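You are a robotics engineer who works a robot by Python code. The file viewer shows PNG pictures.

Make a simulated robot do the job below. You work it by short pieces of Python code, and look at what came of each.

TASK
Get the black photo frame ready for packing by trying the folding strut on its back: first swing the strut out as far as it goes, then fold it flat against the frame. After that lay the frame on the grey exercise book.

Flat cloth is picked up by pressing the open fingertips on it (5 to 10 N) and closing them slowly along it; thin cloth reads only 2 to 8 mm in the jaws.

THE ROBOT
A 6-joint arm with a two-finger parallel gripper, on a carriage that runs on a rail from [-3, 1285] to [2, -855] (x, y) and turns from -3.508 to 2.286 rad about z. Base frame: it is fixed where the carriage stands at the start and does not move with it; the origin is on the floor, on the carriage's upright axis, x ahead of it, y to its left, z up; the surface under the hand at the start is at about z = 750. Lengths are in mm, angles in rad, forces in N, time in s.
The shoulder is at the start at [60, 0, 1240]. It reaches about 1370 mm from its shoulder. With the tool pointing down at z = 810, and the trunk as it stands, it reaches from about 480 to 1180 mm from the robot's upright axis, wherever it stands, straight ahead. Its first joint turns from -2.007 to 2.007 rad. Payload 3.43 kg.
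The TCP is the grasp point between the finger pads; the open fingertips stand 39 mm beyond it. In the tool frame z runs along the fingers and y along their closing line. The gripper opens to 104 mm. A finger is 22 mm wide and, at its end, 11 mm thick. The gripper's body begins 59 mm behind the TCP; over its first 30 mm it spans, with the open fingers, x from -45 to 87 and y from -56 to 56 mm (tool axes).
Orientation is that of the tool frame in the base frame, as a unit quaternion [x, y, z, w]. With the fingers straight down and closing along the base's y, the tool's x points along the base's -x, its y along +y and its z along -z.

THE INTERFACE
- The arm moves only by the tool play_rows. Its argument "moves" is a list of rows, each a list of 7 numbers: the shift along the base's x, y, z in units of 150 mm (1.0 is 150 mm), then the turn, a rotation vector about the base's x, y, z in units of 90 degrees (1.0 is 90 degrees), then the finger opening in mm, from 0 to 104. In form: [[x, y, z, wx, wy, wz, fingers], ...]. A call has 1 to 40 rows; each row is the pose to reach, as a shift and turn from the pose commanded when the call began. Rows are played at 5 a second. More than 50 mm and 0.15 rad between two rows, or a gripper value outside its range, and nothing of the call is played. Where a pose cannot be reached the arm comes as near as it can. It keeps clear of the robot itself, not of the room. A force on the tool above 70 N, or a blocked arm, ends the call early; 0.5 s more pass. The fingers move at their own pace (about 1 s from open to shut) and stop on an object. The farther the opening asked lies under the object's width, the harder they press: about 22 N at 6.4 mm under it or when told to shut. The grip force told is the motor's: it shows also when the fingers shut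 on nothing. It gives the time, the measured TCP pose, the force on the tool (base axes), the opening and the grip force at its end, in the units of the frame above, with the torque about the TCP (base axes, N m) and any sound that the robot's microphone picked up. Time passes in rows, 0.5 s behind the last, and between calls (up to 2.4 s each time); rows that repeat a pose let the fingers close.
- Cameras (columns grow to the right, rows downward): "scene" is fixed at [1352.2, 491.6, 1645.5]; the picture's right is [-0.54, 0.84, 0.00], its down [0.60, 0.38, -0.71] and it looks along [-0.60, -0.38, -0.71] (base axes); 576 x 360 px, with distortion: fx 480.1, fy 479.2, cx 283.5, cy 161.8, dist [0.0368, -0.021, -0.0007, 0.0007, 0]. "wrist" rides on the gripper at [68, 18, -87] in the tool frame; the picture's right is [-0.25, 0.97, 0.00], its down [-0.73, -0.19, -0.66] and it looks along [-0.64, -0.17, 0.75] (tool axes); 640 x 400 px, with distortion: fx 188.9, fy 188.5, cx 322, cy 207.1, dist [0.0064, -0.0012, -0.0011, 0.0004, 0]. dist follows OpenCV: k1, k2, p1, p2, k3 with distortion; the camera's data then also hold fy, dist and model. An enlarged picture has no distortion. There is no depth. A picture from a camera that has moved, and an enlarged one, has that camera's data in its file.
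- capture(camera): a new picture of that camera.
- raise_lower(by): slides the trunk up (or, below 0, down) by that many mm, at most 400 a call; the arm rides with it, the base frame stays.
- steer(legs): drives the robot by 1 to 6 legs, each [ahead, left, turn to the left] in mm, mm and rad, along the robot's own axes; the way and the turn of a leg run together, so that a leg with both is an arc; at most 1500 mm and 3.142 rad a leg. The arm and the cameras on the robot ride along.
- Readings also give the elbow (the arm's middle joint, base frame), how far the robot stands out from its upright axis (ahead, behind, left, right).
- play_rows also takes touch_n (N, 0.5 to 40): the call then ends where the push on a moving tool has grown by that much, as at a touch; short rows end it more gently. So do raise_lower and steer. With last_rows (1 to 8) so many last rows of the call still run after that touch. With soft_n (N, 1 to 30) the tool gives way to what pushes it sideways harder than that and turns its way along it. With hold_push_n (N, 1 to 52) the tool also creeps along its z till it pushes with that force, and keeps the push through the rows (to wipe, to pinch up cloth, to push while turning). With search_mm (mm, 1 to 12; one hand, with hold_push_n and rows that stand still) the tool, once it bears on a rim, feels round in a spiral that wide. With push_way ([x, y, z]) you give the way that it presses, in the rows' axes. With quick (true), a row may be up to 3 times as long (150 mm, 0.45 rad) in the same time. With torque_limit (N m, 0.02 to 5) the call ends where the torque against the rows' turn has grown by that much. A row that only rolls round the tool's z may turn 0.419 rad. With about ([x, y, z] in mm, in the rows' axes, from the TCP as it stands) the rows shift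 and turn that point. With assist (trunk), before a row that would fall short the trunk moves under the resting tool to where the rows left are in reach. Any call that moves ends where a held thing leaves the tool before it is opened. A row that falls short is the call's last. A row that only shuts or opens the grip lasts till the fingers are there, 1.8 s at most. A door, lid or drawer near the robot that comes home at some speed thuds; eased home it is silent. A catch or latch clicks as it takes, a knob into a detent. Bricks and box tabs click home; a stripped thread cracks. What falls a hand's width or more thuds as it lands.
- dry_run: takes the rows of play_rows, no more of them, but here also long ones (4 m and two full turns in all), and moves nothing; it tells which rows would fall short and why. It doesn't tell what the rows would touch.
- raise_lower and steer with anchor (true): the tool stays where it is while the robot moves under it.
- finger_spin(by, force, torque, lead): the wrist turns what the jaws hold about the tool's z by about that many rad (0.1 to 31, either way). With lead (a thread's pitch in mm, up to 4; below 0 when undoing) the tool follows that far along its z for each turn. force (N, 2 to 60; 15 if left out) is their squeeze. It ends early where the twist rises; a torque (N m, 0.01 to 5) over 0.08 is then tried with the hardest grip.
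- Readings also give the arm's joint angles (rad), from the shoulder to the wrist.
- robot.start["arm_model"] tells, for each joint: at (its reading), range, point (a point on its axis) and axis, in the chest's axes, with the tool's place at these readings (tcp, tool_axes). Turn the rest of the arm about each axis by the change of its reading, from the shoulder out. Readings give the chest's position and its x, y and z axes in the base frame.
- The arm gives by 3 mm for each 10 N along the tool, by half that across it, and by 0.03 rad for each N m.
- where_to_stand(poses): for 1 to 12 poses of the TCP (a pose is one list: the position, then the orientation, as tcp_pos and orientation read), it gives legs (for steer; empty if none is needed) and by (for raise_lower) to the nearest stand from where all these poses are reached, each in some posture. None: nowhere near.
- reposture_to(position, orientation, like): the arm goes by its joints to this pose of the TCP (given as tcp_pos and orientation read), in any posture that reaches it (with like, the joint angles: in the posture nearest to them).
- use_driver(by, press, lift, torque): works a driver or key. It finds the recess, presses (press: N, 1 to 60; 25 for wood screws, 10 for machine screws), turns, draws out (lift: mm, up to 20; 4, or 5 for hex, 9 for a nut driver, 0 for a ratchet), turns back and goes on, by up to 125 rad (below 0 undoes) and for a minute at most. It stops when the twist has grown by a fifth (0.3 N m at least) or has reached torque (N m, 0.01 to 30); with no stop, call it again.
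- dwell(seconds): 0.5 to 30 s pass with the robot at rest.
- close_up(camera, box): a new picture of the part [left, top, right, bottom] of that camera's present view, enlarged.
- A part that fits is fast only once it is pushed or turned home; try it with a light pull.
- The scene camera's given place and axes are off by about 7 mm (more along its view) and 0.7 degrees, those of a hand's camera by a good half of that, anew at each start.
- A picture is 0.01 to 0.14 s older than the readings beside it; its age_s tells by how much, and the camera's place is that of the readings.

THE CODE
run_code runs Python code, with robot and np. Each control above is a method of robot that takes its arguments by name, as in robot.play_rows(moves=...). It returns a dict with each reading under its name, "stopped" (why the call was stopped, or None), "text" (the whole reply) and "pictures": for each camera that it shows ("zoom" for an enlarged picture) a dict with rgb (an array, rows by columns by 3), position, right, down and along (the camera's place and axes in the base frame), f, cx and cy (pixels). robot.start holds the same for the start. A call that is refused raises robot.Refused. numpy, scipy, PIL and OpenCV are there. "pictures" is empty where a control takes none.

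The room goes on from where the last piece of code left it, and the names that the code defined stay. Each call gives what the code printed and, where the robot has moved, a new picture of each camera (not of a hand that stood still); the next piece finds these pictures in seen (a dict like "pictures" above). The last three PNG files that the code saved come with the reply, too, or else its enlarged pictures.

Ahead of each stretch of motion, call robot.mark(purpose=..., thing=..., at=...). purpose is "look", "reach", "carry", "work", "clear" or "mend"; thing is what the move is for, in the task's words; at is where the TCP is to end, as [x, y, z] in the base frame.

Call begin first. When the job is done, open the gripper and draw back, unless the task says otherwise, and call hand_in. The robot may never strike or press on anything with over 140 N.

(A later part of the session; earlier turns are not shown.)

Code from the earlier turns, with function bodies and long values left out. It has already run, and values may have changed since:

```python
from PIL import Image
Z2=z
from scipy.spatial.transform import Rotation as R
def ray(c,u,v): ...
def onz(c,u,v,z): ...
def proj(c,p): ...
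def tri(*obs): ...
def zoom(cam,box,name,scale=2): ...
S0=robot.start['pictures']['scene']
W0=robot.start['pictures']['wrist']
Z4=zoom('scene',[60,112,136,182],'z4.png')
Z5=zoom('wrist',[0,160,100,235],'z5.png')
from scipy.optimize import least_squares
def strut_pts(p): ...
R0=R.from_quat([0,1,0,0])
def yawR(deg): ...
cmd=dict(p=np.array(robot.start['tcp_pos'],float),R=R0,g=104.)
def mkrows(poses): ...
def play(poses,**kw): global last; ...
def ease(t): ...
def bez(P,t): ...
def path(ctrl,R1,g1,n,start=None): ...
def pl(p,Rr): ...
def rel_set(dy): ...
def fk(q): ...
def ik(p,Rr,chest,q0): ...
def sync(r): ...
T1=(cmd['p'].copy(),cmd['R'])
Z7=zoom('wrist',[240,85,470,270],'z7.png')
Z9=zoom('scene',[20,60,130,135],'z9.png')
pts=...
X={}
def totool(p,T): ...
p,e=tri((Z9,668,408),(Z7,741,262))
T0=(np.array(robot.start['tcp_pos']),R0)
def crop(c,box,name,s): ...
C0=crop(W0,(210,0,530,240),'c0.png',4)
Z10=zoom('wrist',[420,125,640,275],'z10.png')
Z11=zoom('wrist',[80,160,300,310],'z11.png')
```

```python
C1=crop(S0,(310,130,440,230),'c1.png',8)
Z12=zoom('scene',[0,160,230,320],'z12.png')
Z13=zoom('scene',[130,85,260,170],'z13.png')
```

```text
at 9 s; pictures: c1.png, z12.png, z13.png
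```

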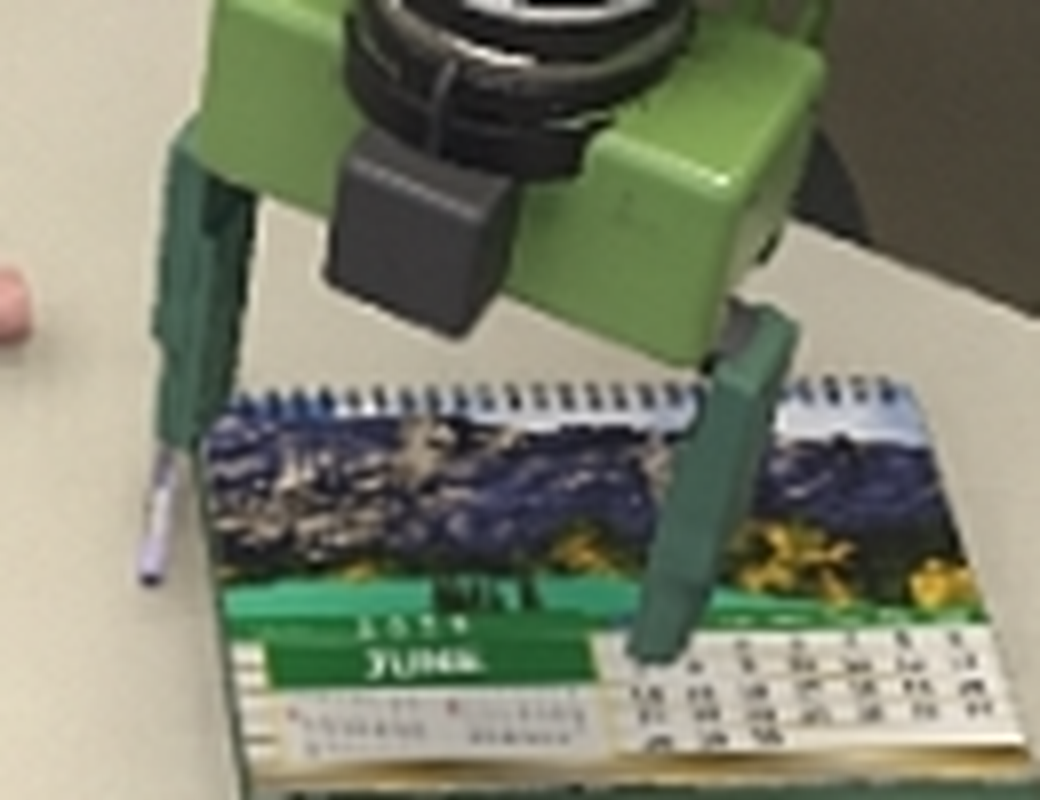

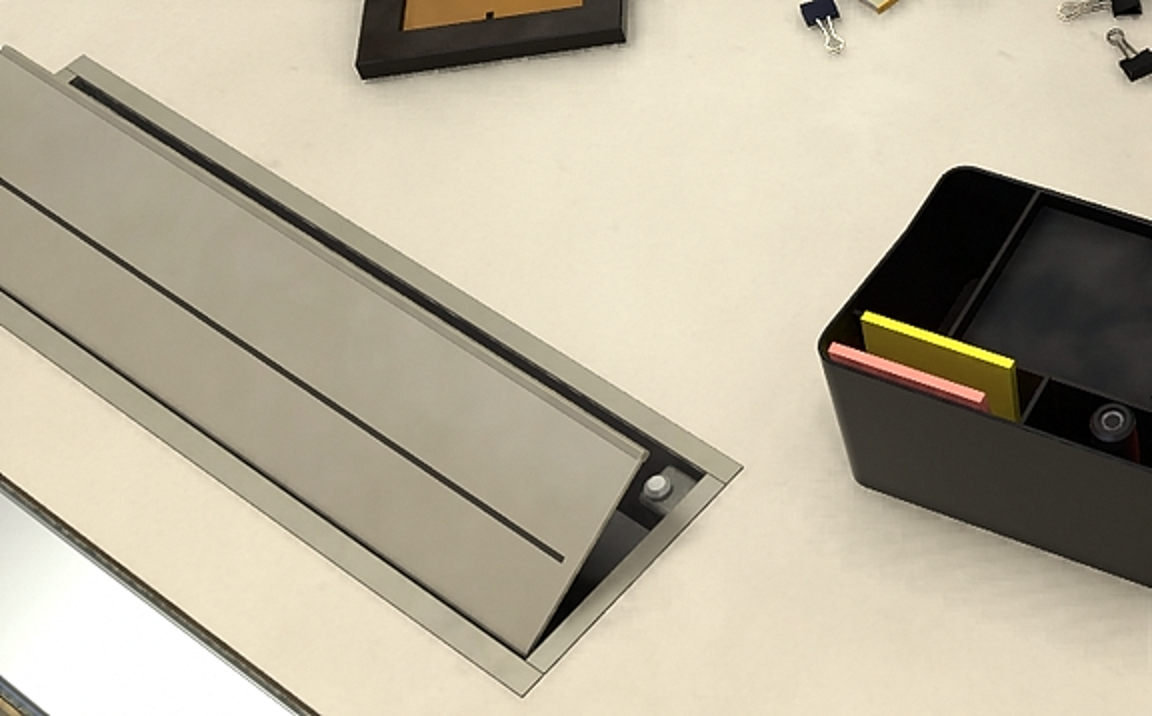

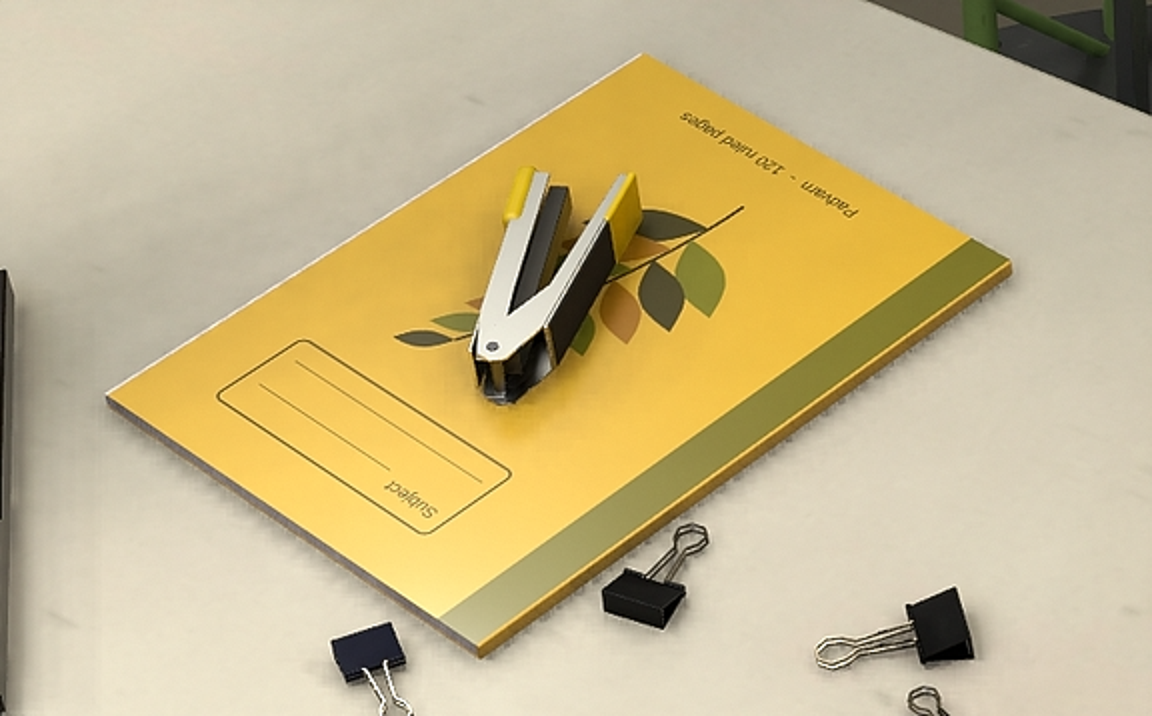

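```python
OBS={}
def ob(name,view,c,u,v,sig): OBS.setdefault(name,[]).append((view,c,u,v,sig))
for k,(a,b) in pts.items():
    sg=4 if k in('hA','hB','d') else 2
    ob(k,'S',Z4,*a,sg);ob(k,'W1',Z7,*b,sg)
for k,uv in dict(a=(876,384),b=(1005,757),ia=(772,408),ib=(875,680),hA=(370,356),hB=(517,472)).items(): ob(k,'W0',Z5,*uv,8 if k[0]=='h' else 3)
ob('abot','S',Z4,870,587,2);ob('abot','W0',Z5,934,346,3)
ob('bbot','S',Z4,266,675,2);ob('bbot','W0',Z5,1050,721,3)
ob('cbot','S',Z4,882,88,3);ob('cbot','W1',Z7,1022,249,3)
for k,a,b in [('y1',(1012,263),(1023,614)),('y2',(970,238),(1055,577)),('y3',(744,207),(1021,429)),('y4',(295,361),(352,433)),('y5',(492,346),(507,626)),('y6',(394,337),(473,447))]:
    ob(k,'S',Z13,*a,2);ob(k,'W1',Z10,*b,2)
ob('hatch','S',Z12,82,55,2);ob('hatch','W1',Z11,434,112,2)
for k,a,b in [('g1',(158,58),(416,134)),('g2',(438,324),(1215,238)),('g3',(416,326),(1166,279)),('g4',(91,63),(318,282)),('g5',(220,222),(745,404)),('g6',(308,192),(882,175)),('g7',(235,140),(680,193)),('g8',(301,164),(845,113)),('g9',(284,222),(852,298))]:
    ob(k,'S',Z2,*a,1.2);ob(k,'W0',C0,*b,3)
ob('f1','S',Z9,449,566,3);ob('f1','W1',Z7,314,480,3)
ob('f2','S',Z9,668,408,4);ob('f2','W1',Z7,741,262,4)
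def adj(c,x):
    M=np.array([c['right'],c['down'],c['along']]).T;M2=M@R.from_rotvec(x[3:]).as_matrix()
    z=dict(c);z['position']=c['position']+M@x[:3];z['right'],z['down'],z['along']=M2.T;return z
def BA(zpri={}):
    global CAL,XP
    views=sorted({o[0] for v in OBS.values() for o in v}-{'S'});names=[k for k in OBS if len(OBS[k])>1]
    x0=np.r_[np.zeros(12+6*len(views)),np.concatenate([tri(*[(o[1],o[2],o[3]) for o in OBS[k]])[0] for k in names])]
    def un(x):
        cal={'S':x[:6],'W':x[6:12]}
        for i,v in enumerate(views): cal[v]=x[6:12]+x[12+6*i:18+6*i]
        return cal,dict(zip(names,x[12+6*len(views):].reshape(-1,3)))
    def f(x):
        cal,P=un(x);res=[x[:6]/[4,4,7,.008,.008,.008],x[6:12]/[2.3,2.3,3.5,.0045,.0045,.0045]]
        for i in range(len(views)): res.append(x[12+6*i:18+6*i]/[.6,.6,.6,.002,.002,.002])
        for k in names:
            for v,c,u,w,s in OBS[k]: res.append((proj(adj(c,cal[v]),P[k])-[u,w])/s)
        for k,(z,s) in zpri.items(): res.append([(P[k][2]-z)/s])
        return np.concatenate(res)
    sol=least_squares(f,x0,x_scale='jac',loss='soft_l1');CAL,XP=un(sol.x);print('cost',sol.cost,len(sol.fun)-len(x0))
    for k,v in CAL.items(): print(k,v[:3],np.degrees(v[3:]))
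    for k,v in XP.items(): print(k,v,[np.round(proj(adj(o[1],CAL[o[0]]),v)-o[2:4],0) for o in OBS[k]])
BA({'abot':(750,3),'bbot':(750,3),'cbot':(750,3)})
print(totool(XP['f1'],T1),totool(XP['f2'],T1))
for (u,v) in [(764,548),(764,662),(160,693),(210,778)]:
    o,d=ray(adj(C0,CAL['W0']),u,v);o=totool(o,T0);d=T0[1].inv().apply(d);print(o,o+d*(39-o[2])/d[2],o+d*(np.sign(d[1])*52-o[1])/d[1])
for (u,v) in [(314,480),(262,378),(741,262)]:
    o,d=ray(adj(Z7,CAL['W1']),u,v);o=totool(o,T1);d=T1[1].inv().apply(d);print(o,o+d*(39-o[2])/d[2],o+d*(np.sign(d[1])*36.9-o[1])/d[1])
```

```text
cost 8.25817719493009 48
S [ 0.805 -3.234 11.371] [-0.14   0.333 -0.383]
W [ 0.445 -3.011  2.899] [ 0.172 -0.113  0.057]
W0 [ 0.553 -3.047  2.938] [ 0.19  -0.124  0.046]
W1 [ 0.369 -3.101  2.925] [ 0.183 -0.122  0.078]
tip [ 787.357 -532.251  781.206] [array([ 0., -0.]), array([-0., -0.])]
sL [ 766.117 -510.388  779.466] [array([ 0., -0.]), array([-0., -0.])]
sR [ 813.93  -518.15   778.779] [array([-0.,  0.]), array([ 0., -0.])]
hA [ 801.721 -401.492  765.003] [array([1., 1.]), array([ 0., -1.]), array([-2.,  4.])]
hB [ 833.82  -409.722  764.991] [array([-0., -0.]), array([ 1., -1.]), array([1., 4.])]
a [ 834.221 -301.783  764.55 ] [array([-1.,  1.]), array([-1.,  1.]), array([-1., -3.])]
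b [ 935.543 -403.967  764.022] [array([ 0., -1.]), array([ 0., -0.]), array([1., 1.])]
c [ 693.653 -440.078  764.299] [array([-0.,  0.]), array([0., 0.])]
d [ 795.054 -542.614  763.729] [array([-1.,  0.]), array([ 1., -0.])]
ia [ 834.056 -332.494  764.508] [array([0., 0.]), array([-1.,  0.]), array([-1.,  0.])]
ib [ 905.04  -403.924  764.881] [array([-0., -1.]), array([ 1., -1.]), array([1., 1.])]
ic [ 724.618 -440.137  764.501] [array([ 0., -0.]), array([-0., -0.])]
abot [ 834.274 -301.721  751.651] [array([0., 1.]), array([-1., -0.])]
bbot [ 935.354 -404.491  750.943] [array([-0., -0.]), array([ 1., -1.])]
cbot [ 693.553 -439.968  750.723] [array([ 0., -0.]), array([-0., -0.])]
y1 [ 498.417 -166.42   756.578] [array([ 0., -2.]), array([-1., -0.])]
y2 [ 497.46  -184.937  757.358] [array([-0.,  1.]), array([0., 0.])]
y3 [ 525.72  -260.416  756.924] [array([-0.,  0.]), array([0., 0.])]
y4 [ 669.517 -334.653  756.719] [array([ 0., -0.]), array([-0., -0.])]
y5 [ 645.224 -267.118  777.425] [array([-0.,  0.]), array([0., 0.])]
y6 [ 642.928 -315.384  756.664] [array([-0.,  1.]), array([0., 0.])]
hatch [1007.906 -553.126  750.333] [array([0., 0.]), array([-0.,  0.])]
g1 [708.662 315.472 757.035] [array([-0., -0.]), array([ 0., -0.])]
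g2 [811.397 591.054 756.699] [array([ 1., -0.]), array([-1.,  0.])]
g3 [820.786 578.303 755.728] [array([ 1., -0.]), array([-2.,  1.])]
g4 [739.09  266.687 748.448] [array([-0., -0.]), array([ 1., -0.])]
g5 [822.717 423.605 756.774] [array([1., 0.]), array([-2.,  1.])]
g6 [761.078 471.53  756.817] [array([-0.,  0.]), array([ 0., -0.])]
g7 [747.724 403.27  755.375] [array([-1., -0.]), array([ 2., -1.])]
g8 [740.951 457.524 757.709] [array([-1.,  0.]), array([ 1., -0.])]
g9 [795.97  464.838 756.425] [array([-1.,  0.]), array([ 1., -0.])]
f1 [ 839.272 -504.717  828.256] [array([ 0., -0.]), array([-0.,  0.])]
f2 [ 760.249 -508.444  828.703] [array([-0.,  0.]), array([0., 0.])]
[ -8.836 -36.683  30.972] [12.672 39.449 30.689]
[ 68.722  17.226 -81.784] [12.677 54.011 39.   ] [15.741 52.    32.396]
[ 68.722  17.226 -81.784] [-8.182 54.212 39.   ] [-3.583 52.    31.777]
[ 68.722  17.226 -81.784] [ 13.258 -52.261  39.   ] [ 13.466 -52.     38.547]
[ 68.722  17.226 -81.784] [ -6.768 -52.262  39.   ] [ -6.484 -52.     38.545]
[ 68.297  18.004 -83.145] [-14.283 -40.46   39.   ] [ -9.255 -36.9    31.563]
[ 68.297  18.004 -83.145] [  8.642 -40.238  39.   ] [ 12.061 -36.9    32.   ]
[ 68.297  18.004 -83.145] [ 8.619 40.988 39.   ] [19.233 36.9   17.277]
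at 9 s; pictures: none, as the robot has not moved
```

```python
robot.mark(purpose='reach',thing='folding strut of the black photo frame',at=[796,-494,800])
r=play(path([[795.8,-494.3,835],[795.8,-494.3,809]],yawR(75.7),58,6))
W2=r['pictures'].get('wrist');T2=(np.array(r['tcp_pos']),R.from_quat(r['orientation']))
Z14=zoom('wrist',[200,60,520,290],'z14.png')
Z15=zoom('wrist',[255,125,405,230],'z15.png')
Z16=zoom('scene',[40,95,140,180],'z16.png')
```

```text
{'stopped': None, 'time': 10.5, 'tcp_pos': [795.3, -493.5, 810.5], 'orientation': [-0.615, 0.788, 0.002, 0.002], 'force': [0.3, -0.4, 0.4], 'moment': [0.01, 0.05, 0.03], 'gripper_width': 58.6, 'finger_force': 0.1}
at 11 s; pictures: scene, wrist, z14.png, z15.png, z16.png
```

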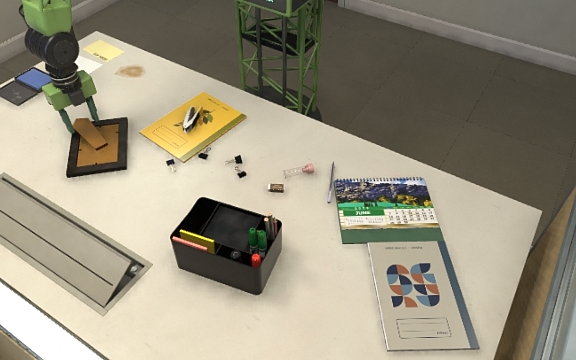

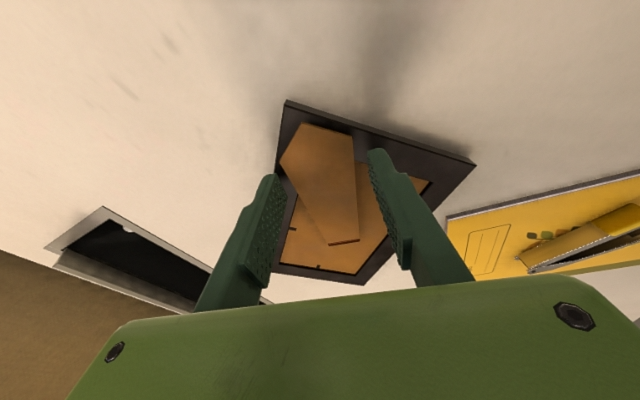

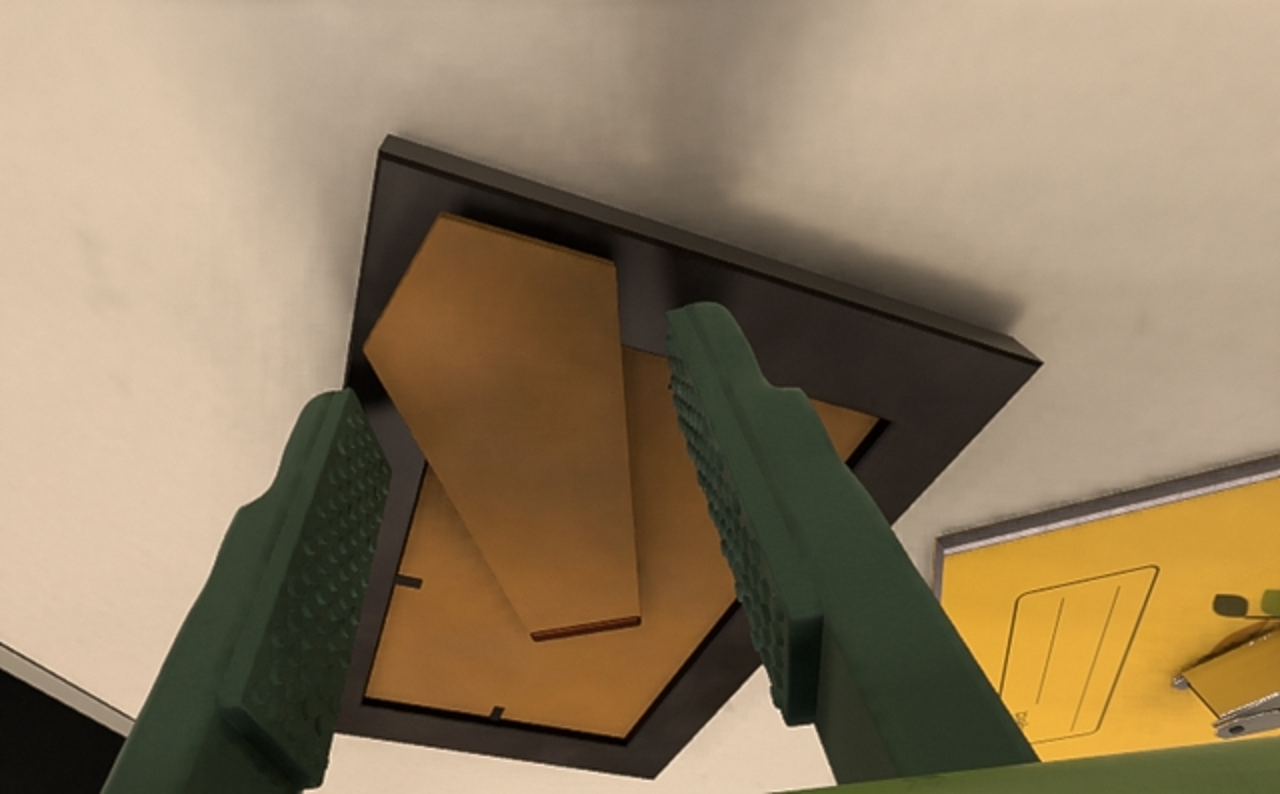

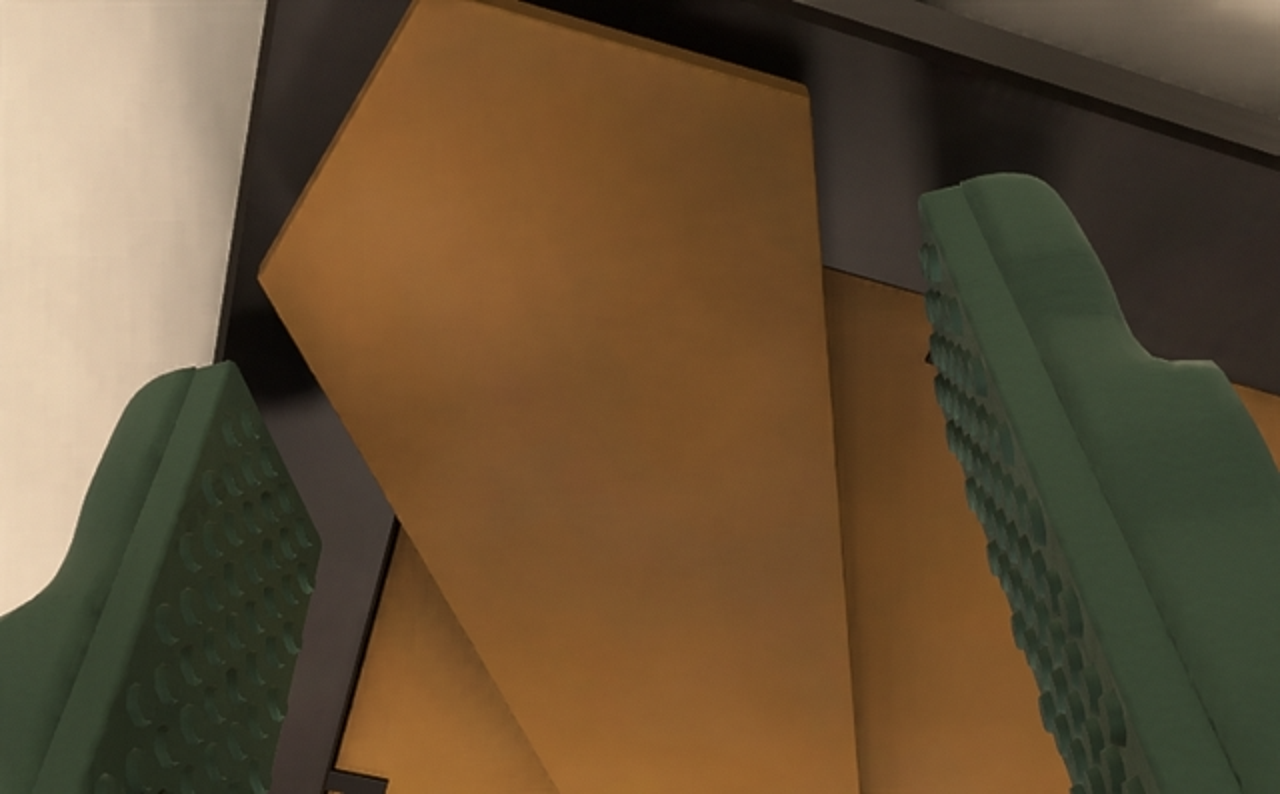

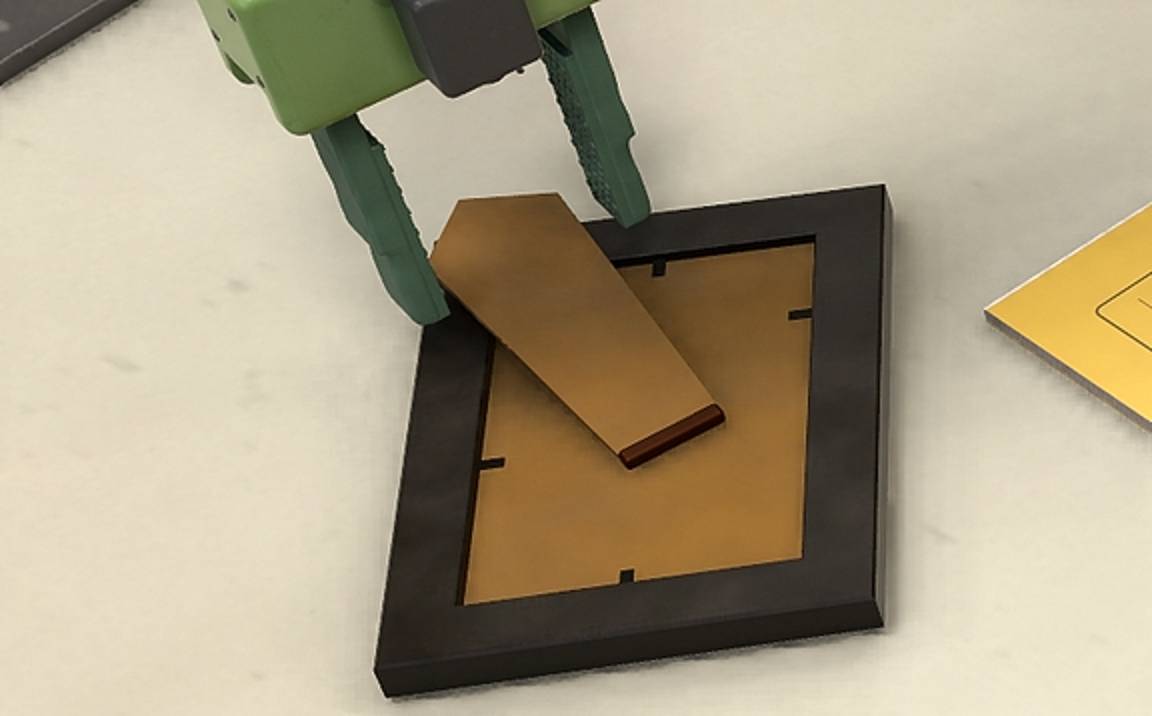

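```python
r=robot.capture(camera='wrist');print(r['text'])
for k,uv in dict(tip=(442,215),sL=(616,265),sR=(363,349),hA=(639,620),hB=(532,637),a=(655,779),c=(1044,363),d=(378,150),ia=(626,745),ib=(361,704),ic=(892,420),cbot=(1011,336)).items(): ob(k,'W2',Z14,*uv,4 if k[0]=='h' else 2)
ob('dbot','W2',Z14,389,134,2);ob('dbot','W1',Z7,443,43,2)
ob('y7','W2',Z14,944,553,3);ob('y7','S',Z13,107,396,3)
ob('y4','W2',Z14,1119,587,2);ob('y5','W2',Z14,1237,730,2)
ob('f3','W2',Z15,322,545,4);ob('f3','S',Z16,449,313,3)
ob('f4','W2',Z15,919,197,4);ob('f4','S',Z16,592,194,4)
BA({'abot':(750,3),'bbot':(750,3),'cbot':(750,3)})
print(totool(XP['f3'],T2),totool(XP['f4'],T2))
for (u,v) in [(322,545),(232,361),(919,197)]:
    o,d=ray(adj(Z15,CAL['W2']),u,v);o=totool(o,T2);d=T2[1].inv().apply(d);print(o,o+d*(30-o[2])/d[2],o+d*(np.sign(d[1])*29.3-o[1])/d[1])
for k in ['tip','sL','sR','hA','hB']: print(k,totool(XP[k],T2))
```

```text
taken
cost 10.121269166374613 80
S [ 1.088 -2.479 12.136] [-0.115  0.307 -0.367]
W [ 0.291 -3.123  3.349] [ 0.141 -0.127  0.068]
W0 [ 0.386 -3.162  3.392] [ 0.163 -0.137  0.057]
W1 [ 0.266 -3.22   3.159] [ 0.166 -0.121  0.105]
W2 [ 0.243 -3.115  3.574] [ 0.118 -0.145  0.055]
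tip [ 787.446 -532.218  781.238] [array([ 0., -0.]), array([-0.,  0.]), array([-0., -0.])]
sL [ 766.183 -510.452  779.397] [array([ 0., -0.]), array([-0., -1.]), array([-0.,  0.])]
sR [ 814.056 -518.273  778.747] [array([-1.,  0.]), array([-0., -0.]), array([1., 0.])]
hA [ 801.965 -401.422  765.093] [array([0., 1.]), array([0., 0.]), array([-2.,  5.]), array([ 1., -1.])]
hB [ 834.052 -409.662  765.101] [array([-1., -0.]), array([1., 0.]), array([1., 5.]), array([ 1., -1.])]
a [ 834.268 -301.833  764.424] [array([-0.,  1.]), array([-0.,  1.]), array([-1., -3.]), array([-1.,  0.])]
b [ 935.562 -404.042  763.931] [array([ 0., -1.]), array([ 0., -0.]), array([1., 1.])]
c [ 693.815 -440.075  764.354] [array([-0., -0.]), array([0., 0.]), array([-0., -0.])]
d [ 795.393 -542.806  763.883] [array([-3.,  0.]), array([-1., -0.]), array([1., 0.])]
ia [ 834.147 -332.575  764.386] [array([0., 0.]), array([-1., -0.]), array([-1.,  0.]), array([0., 0.])]
ib [ 905.    -404.021  764.702] [array([ 0., -1.]), array([ 1., -1.]), array([1., 1.]), array([-1.,  0.])]
ic [ 724.746 -440.204  764.435] [array([ 0., -0.]), array([ 0., -0.]), array([-0.,  0.])]
abot [ 834.358 -301.782  751.548] [array([0., 1.]), array([-1., -0.])]
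bbot [ 935.375 -404.544  750.877] [array([-0., -0.]), array([ 1., -1.])]
cbot [ 693.587 -439.769  751.188] [array([ 1., -1.]), array([1., 1.]), array([-1., -1.])]
y1 [ 498.79  -166.458  756.625] [array([ 0., -2.]), array([-1., -0.])]
y2 [ 497.83  -184.969  757.399] [array([-0.,  1.]), array([0., 0.])]
y3 [ 526.059 -260.431  756.944] [array([-0.,  0.]), array([0., 0.])]
y4 [ 669.812 -334.65   756.675] [array([ 0., -0.]), array([-1.,  0.]), array([ 1., -0.])]
y5 [ 645.501 -267.119  777.373] [array([-0.,  0.]), array([-0.,  0.]), array([ 0., -0.])]
y6 [ 643.173 -315.404  756.646] [array([-0.,  1.]), array([0., 0.])]
hatch [1007.843 -553.136  750.192] [array([0., 0.]), array([-0.,  0.])]
g1 [708.987 315.198 756.914] [array([-0., -0.]), array([ 0., -0.])]
g2 [811.717 590.519 756.581] [array([ 1., -0.]), array([-1.,  0.])]
g3 [821.095 577.781 755.612] [array([ 1., -0.]), array([-2.,  1.])]
g4 [739.378 266.443 748.338] [array([-0., -0.]), array([ 1., -0.])]
g5 [822.986 423.238 756.655] [array([1., 0.]), array([-2.,  1.])]
g6 [761.406 471.118 756.687] [array([-0.,  0.]), array([ 0., -0.])]
g7 [748.043 402.92  755.248] [array([-1., -0.]), array([ 2., -1.])]
g8 [741.291 457.126 757.578] [array([-1.,  0.]), array([ 1., -0.])]
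g9 [796.269 464.432 756.298] [array([-1.,  0.]), array([ 1., -0.])]
f1 [ 839.312 -504.765  828.159] [array([ 0., -0.]), array([-0.,  0.])]
f2 [ 760.377 -508.469  828.643] [array([-0.,  0.]), array([0., 0.])]
dbot [ 794.795 -542.998  753.624] [array([-0., -0.]), array([0., 0.])]
y7 [ 715.355 -375.173  755.548] [array([-0., -0.]), array([ 0., -0.])]
f3 [ 825.827 -492.332  780.082] [array([-0.,  0.]), array([ 1., -0.])]
f4 [ 761.634 -498.937  780.871] [array([0., 0.]), array([-0.,  0.])]
[ -8.378 -29.35   30.445] [13.619 31.316 29.575]
[ 69.098  17.391 -80.837] [ -8.067 -29.118  30.   ] [ -8.369 -29.3    30.434]
[ 69.098  17.391 -80.837] [ 13.353 -29.253  30.   ] [ 13.297 -29.3    30.112]
[ 69.098  17.391 -80.837] [13.415 31.36  30.   ] [21.625 29.3   13.657]
tip [39.63  -1.807 29.039]
sL [23.692 24.105 30.987]
sR [ 19.653 -24.234  31.627]
hA [-90.683  15.871  45.928]
hB [-90.484 -17.257  45.896]
at 11 s; pictures: none, as the robot has not moved
```

```python
pg=np.array([796.5,-494.3,799.5]);Rg=yawR(75.7)
r=play([(np.array([796.3,-494.3,804]),Rg,58),(pg,Rg,55),(pg,Rg,49),(pg,Rg,42),(pg,Rg,42)])
Z17=zoom('wrist',[200,60,520,290],'z17.png')
Z18=zoom('scene',[40,95,140,180],'z18.png')
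```

```text
{'stopped': None, 'time': 12.1, 'tcp_pos': [797.1, -494.4, 800.6], 'orientation': [-0.612, 0.791, 0.003, 0.001], 'force': [0.5, -0.5, 0.3], 'moment': [0.03, 0.07, 0.0], 'gripper_width': 46.9, 'finger_force': 12.4}
mean force: [0.26, -0.53, 0.1]
at 12 s; pictures: scene, wrist, z17.png, z18.png
```

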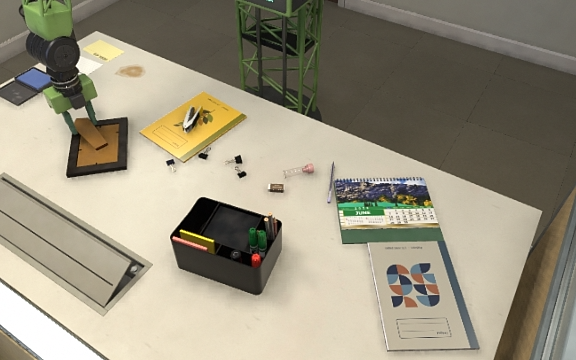

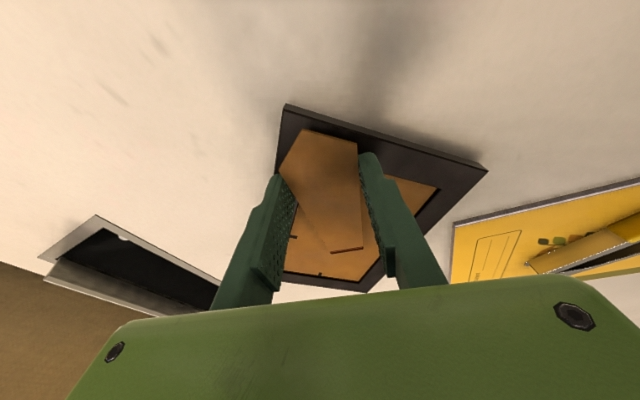

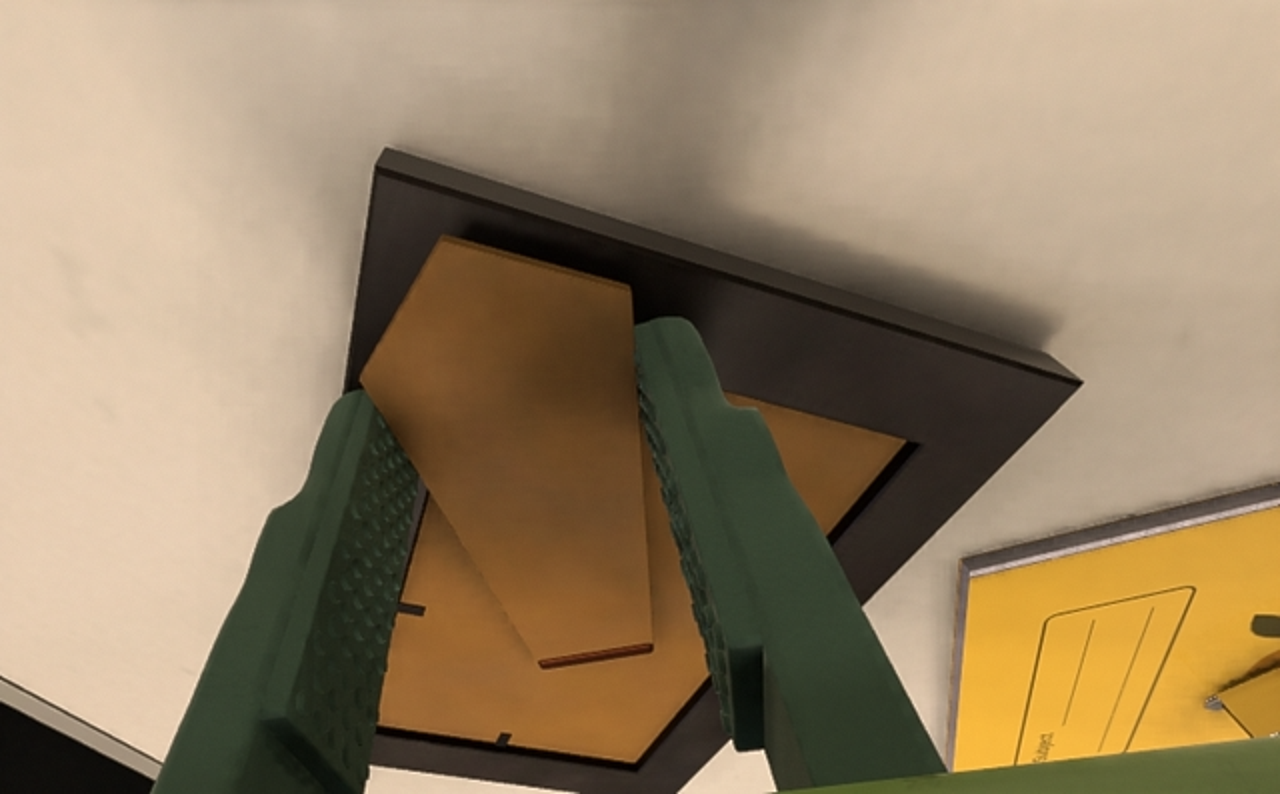

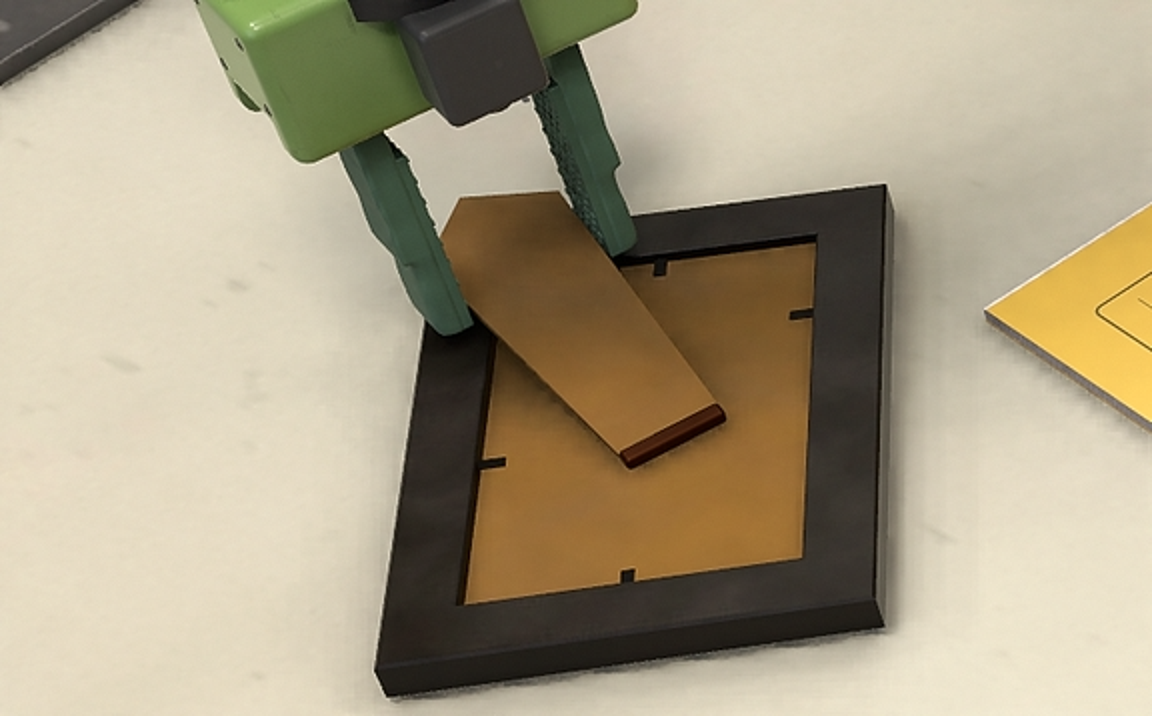

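```python
Hh=np.array([818.2,-405.5,764.0]);sv=np.array([-np.sin(np.radians(14.3)),-np.cos(np.radians(14.3)),0]);ax=np.cross(sv,[0,0,1])
def arc(a,g=42):
    rr=R.from_rotvec(ax*np.radians(a));return (Hh+rr.apply(pg-Hh),rr*Rg,g)
print(robot.dry_run(moves=mkrows([arc(a) for a in range(3,63,3)]))['text'])
robot.mark(purpose='work',thing='folding strut: swing it out',at=list(map(float,arc(20)[0])))
r=play([arc(a) for a in [1,3,5.5,8,10.5,13,15.5,18,20]])
Z19=zoom('wrist',[200,60,520,290],'z19.png')
Z20=zoom('scene',[40,95,140,180],'z20.png')
```

```text
every row is in reach
{'stopped': None, 'time': 14.3, 'tcp_pos': [801.0, -477.2, 829.1], 'orientation': [-0.607, 0.776, -0.107, -0.135], 'force': [0.5, -0.2, -0.9], 'moment': [0.0, -0.02, 0.0], 'gripper_width': 46.9, 'finger_force': 12.6}
at 14 s; pictures: scene, wrist, z19.png, z20.png
```

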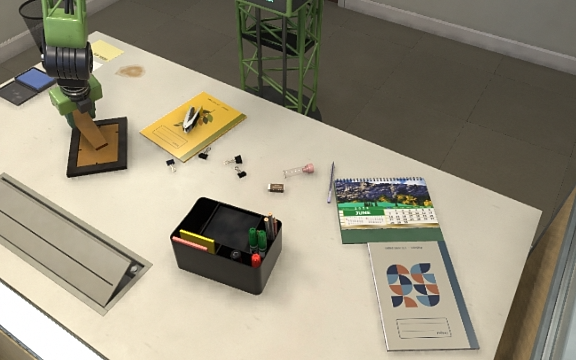

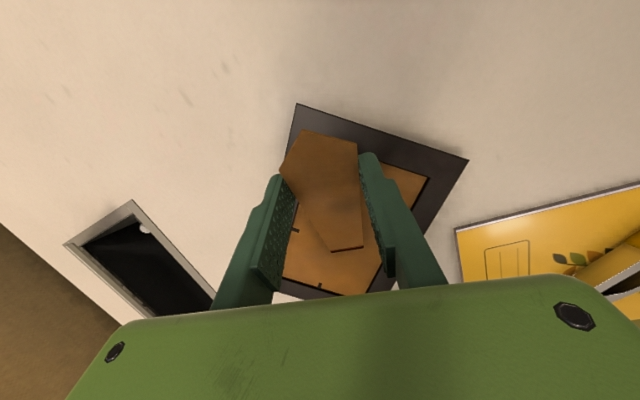

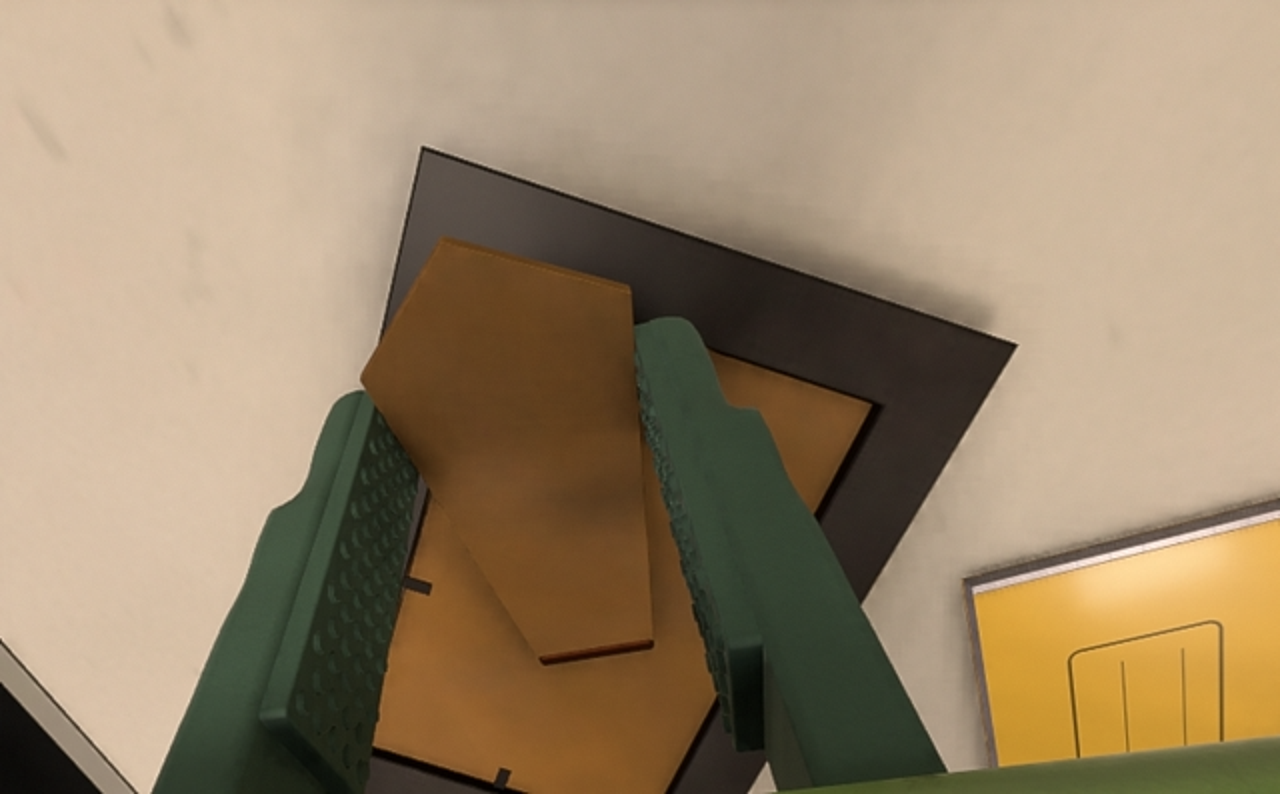

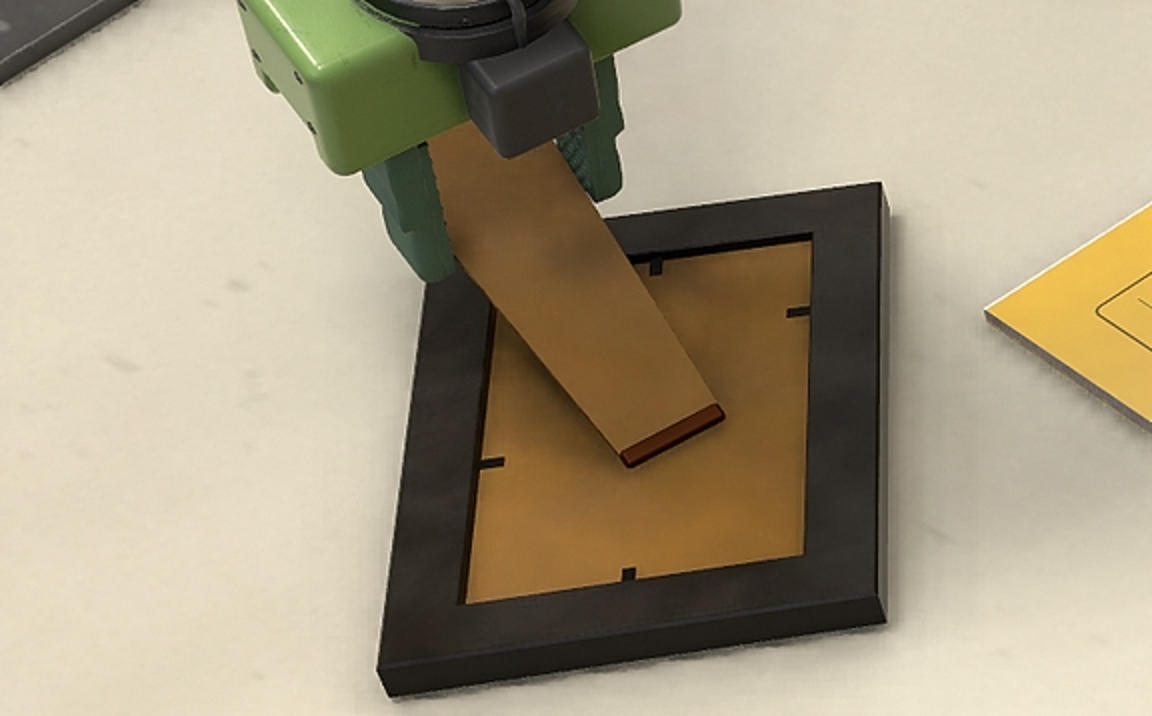

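```python
robot.mark(purpose='work',thing='folding strut: swing it out',at=list(map(float,arc(30)[0])))
r=play([arc(a) for a in [22,24,26,28,30]])
Z21=zoom('wrist',[200,60,520,290],'z21.png')
Z22=zoom('scene',[40,95,140,180],'z22.png')
for Z in (Z19,Z21): print([np.round(proj(adj(Z,CAL['W']),XP[k])) for k in ['c','d','ic','hA','hB']])
```

```text
{'stopped': None, 'time': 15.7, 'tcp_pos': [803.2, -464.1, 841.5], 'orientation': [-0.592, 0.763, -0.16, -0.204], 'force': [0.3, 0.5, 0.5], 'moment': [0.0, 0.07, 0.03], 'gripper_width': 46.9, 'finger_force': 13.1}
[array([1016.,  358.]), array([428., 156.]), array([881., 415.]), array([652., 648.]), array([541., 665.])]
[array([979., 344.]), array([439., 173.]), array([857., 400.]), array([647., 643.]), array([536., 661.])]
at 16 s; pictures: scene, wrist, z21.png, z22.png
```

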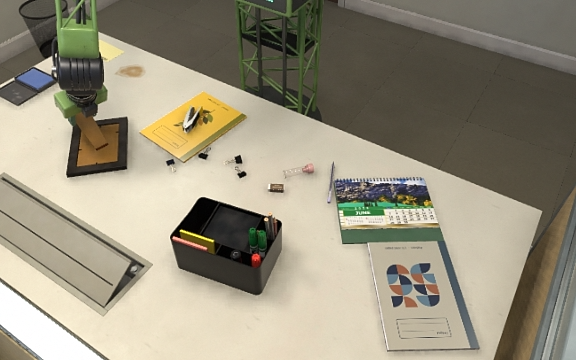

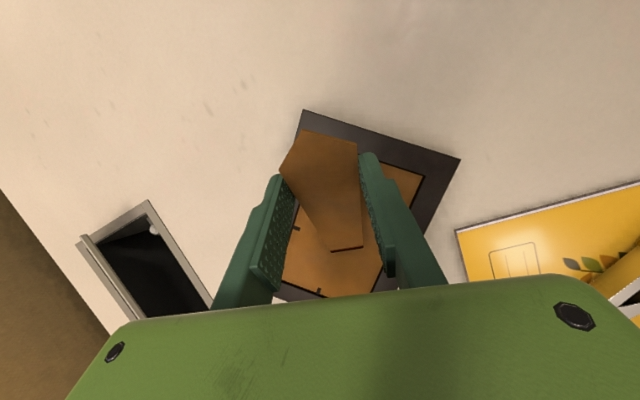

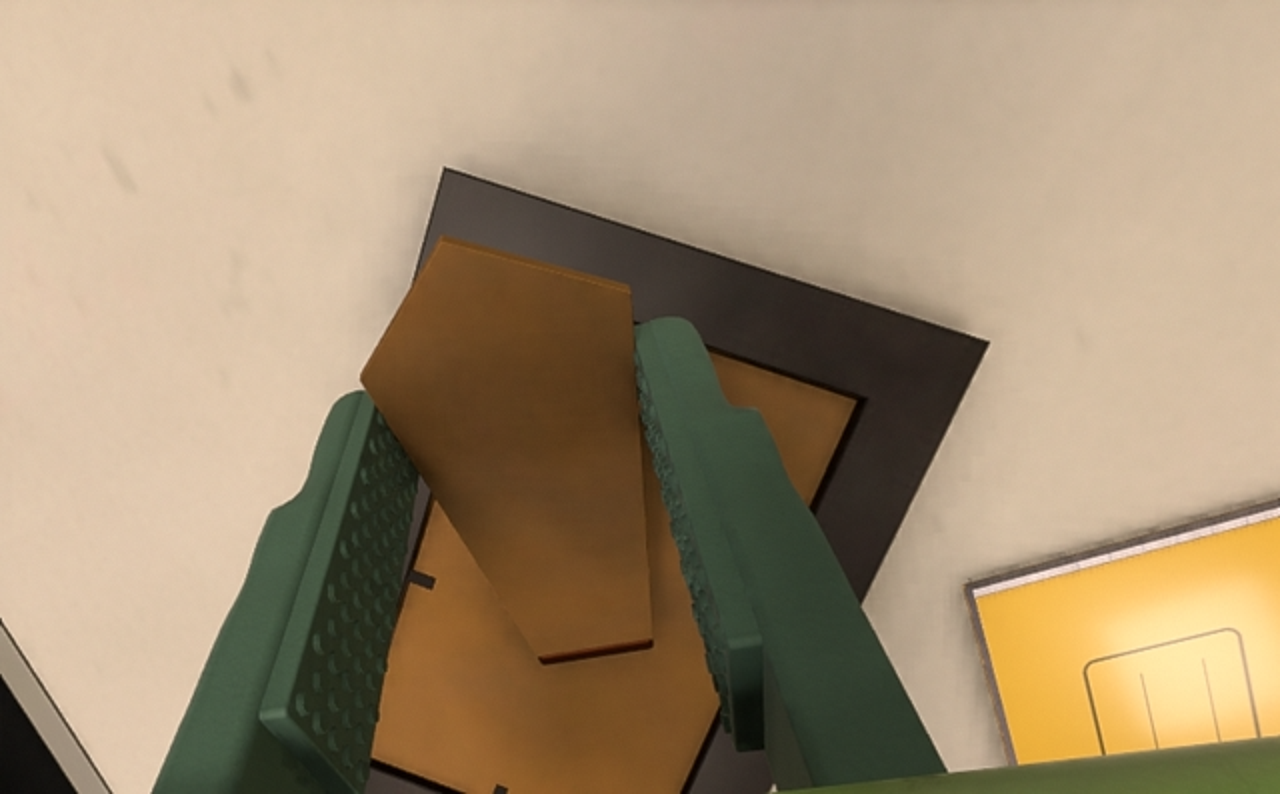

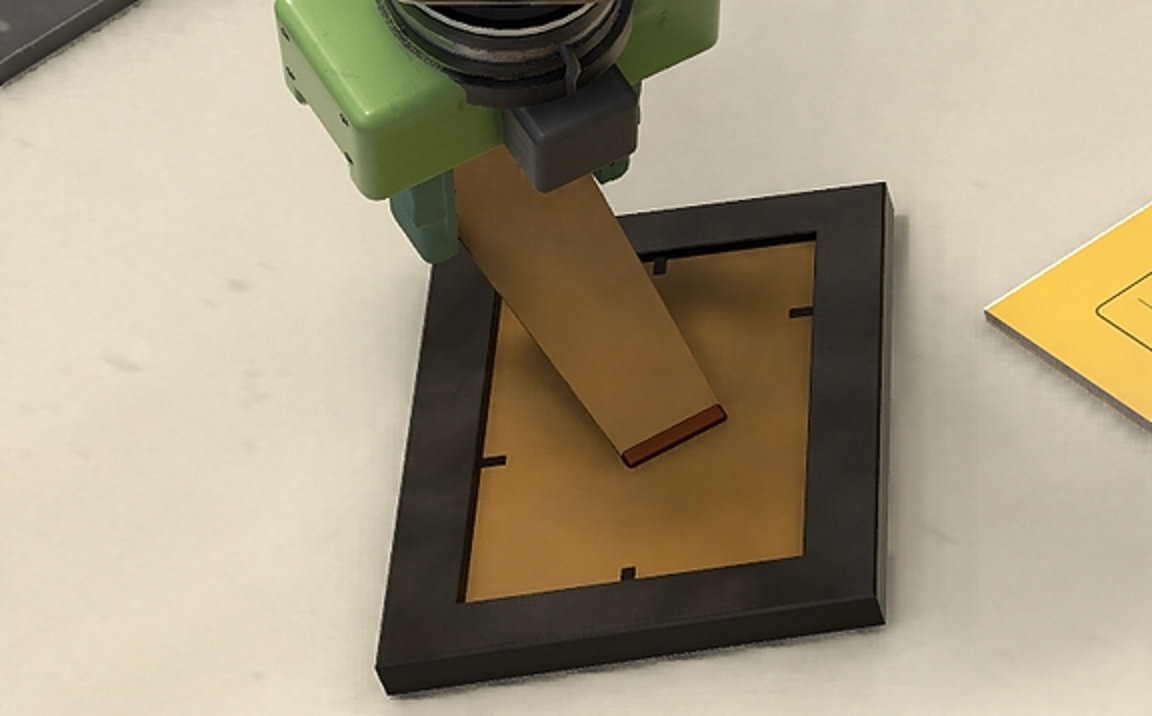

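```python
robot.mark(purpose='work',thing='folding strut: swing it out',at=list(map(float,arc(40)[0])))
r=play([arc(a) for a in [32,34,36,38,40]])
Z23=zoom('wrist',[200,60,520,290],'z23.png')
Z24=zoom('scene',[40,95,140,180],'z24.png')
for Z in (Z23,): print([np.round(proj(adj(Z,CAL['W']),XP[k])) for k in ['c','d','ic','hA','hB']])
```

```text
{'stopped': None, 'time': 17.0, 'tcp_pos': [808.1, -449.8, 851.0], 'orientation': [-0.577, 0.742, -0.209, -0.27], 'force': [0.1, -0.3, -0.1], 'moment': [-0.01, 0.04, 0.04], 'gripper_width': 46.9, 'finger_force': 12.8}
[array([959., 346.]), array([464., 199.]), array([847., 398.]), array([649., 638.]), array([538., 656.])]
at 17 s; pictures: scene, wrist, z23.png, z24.png
```

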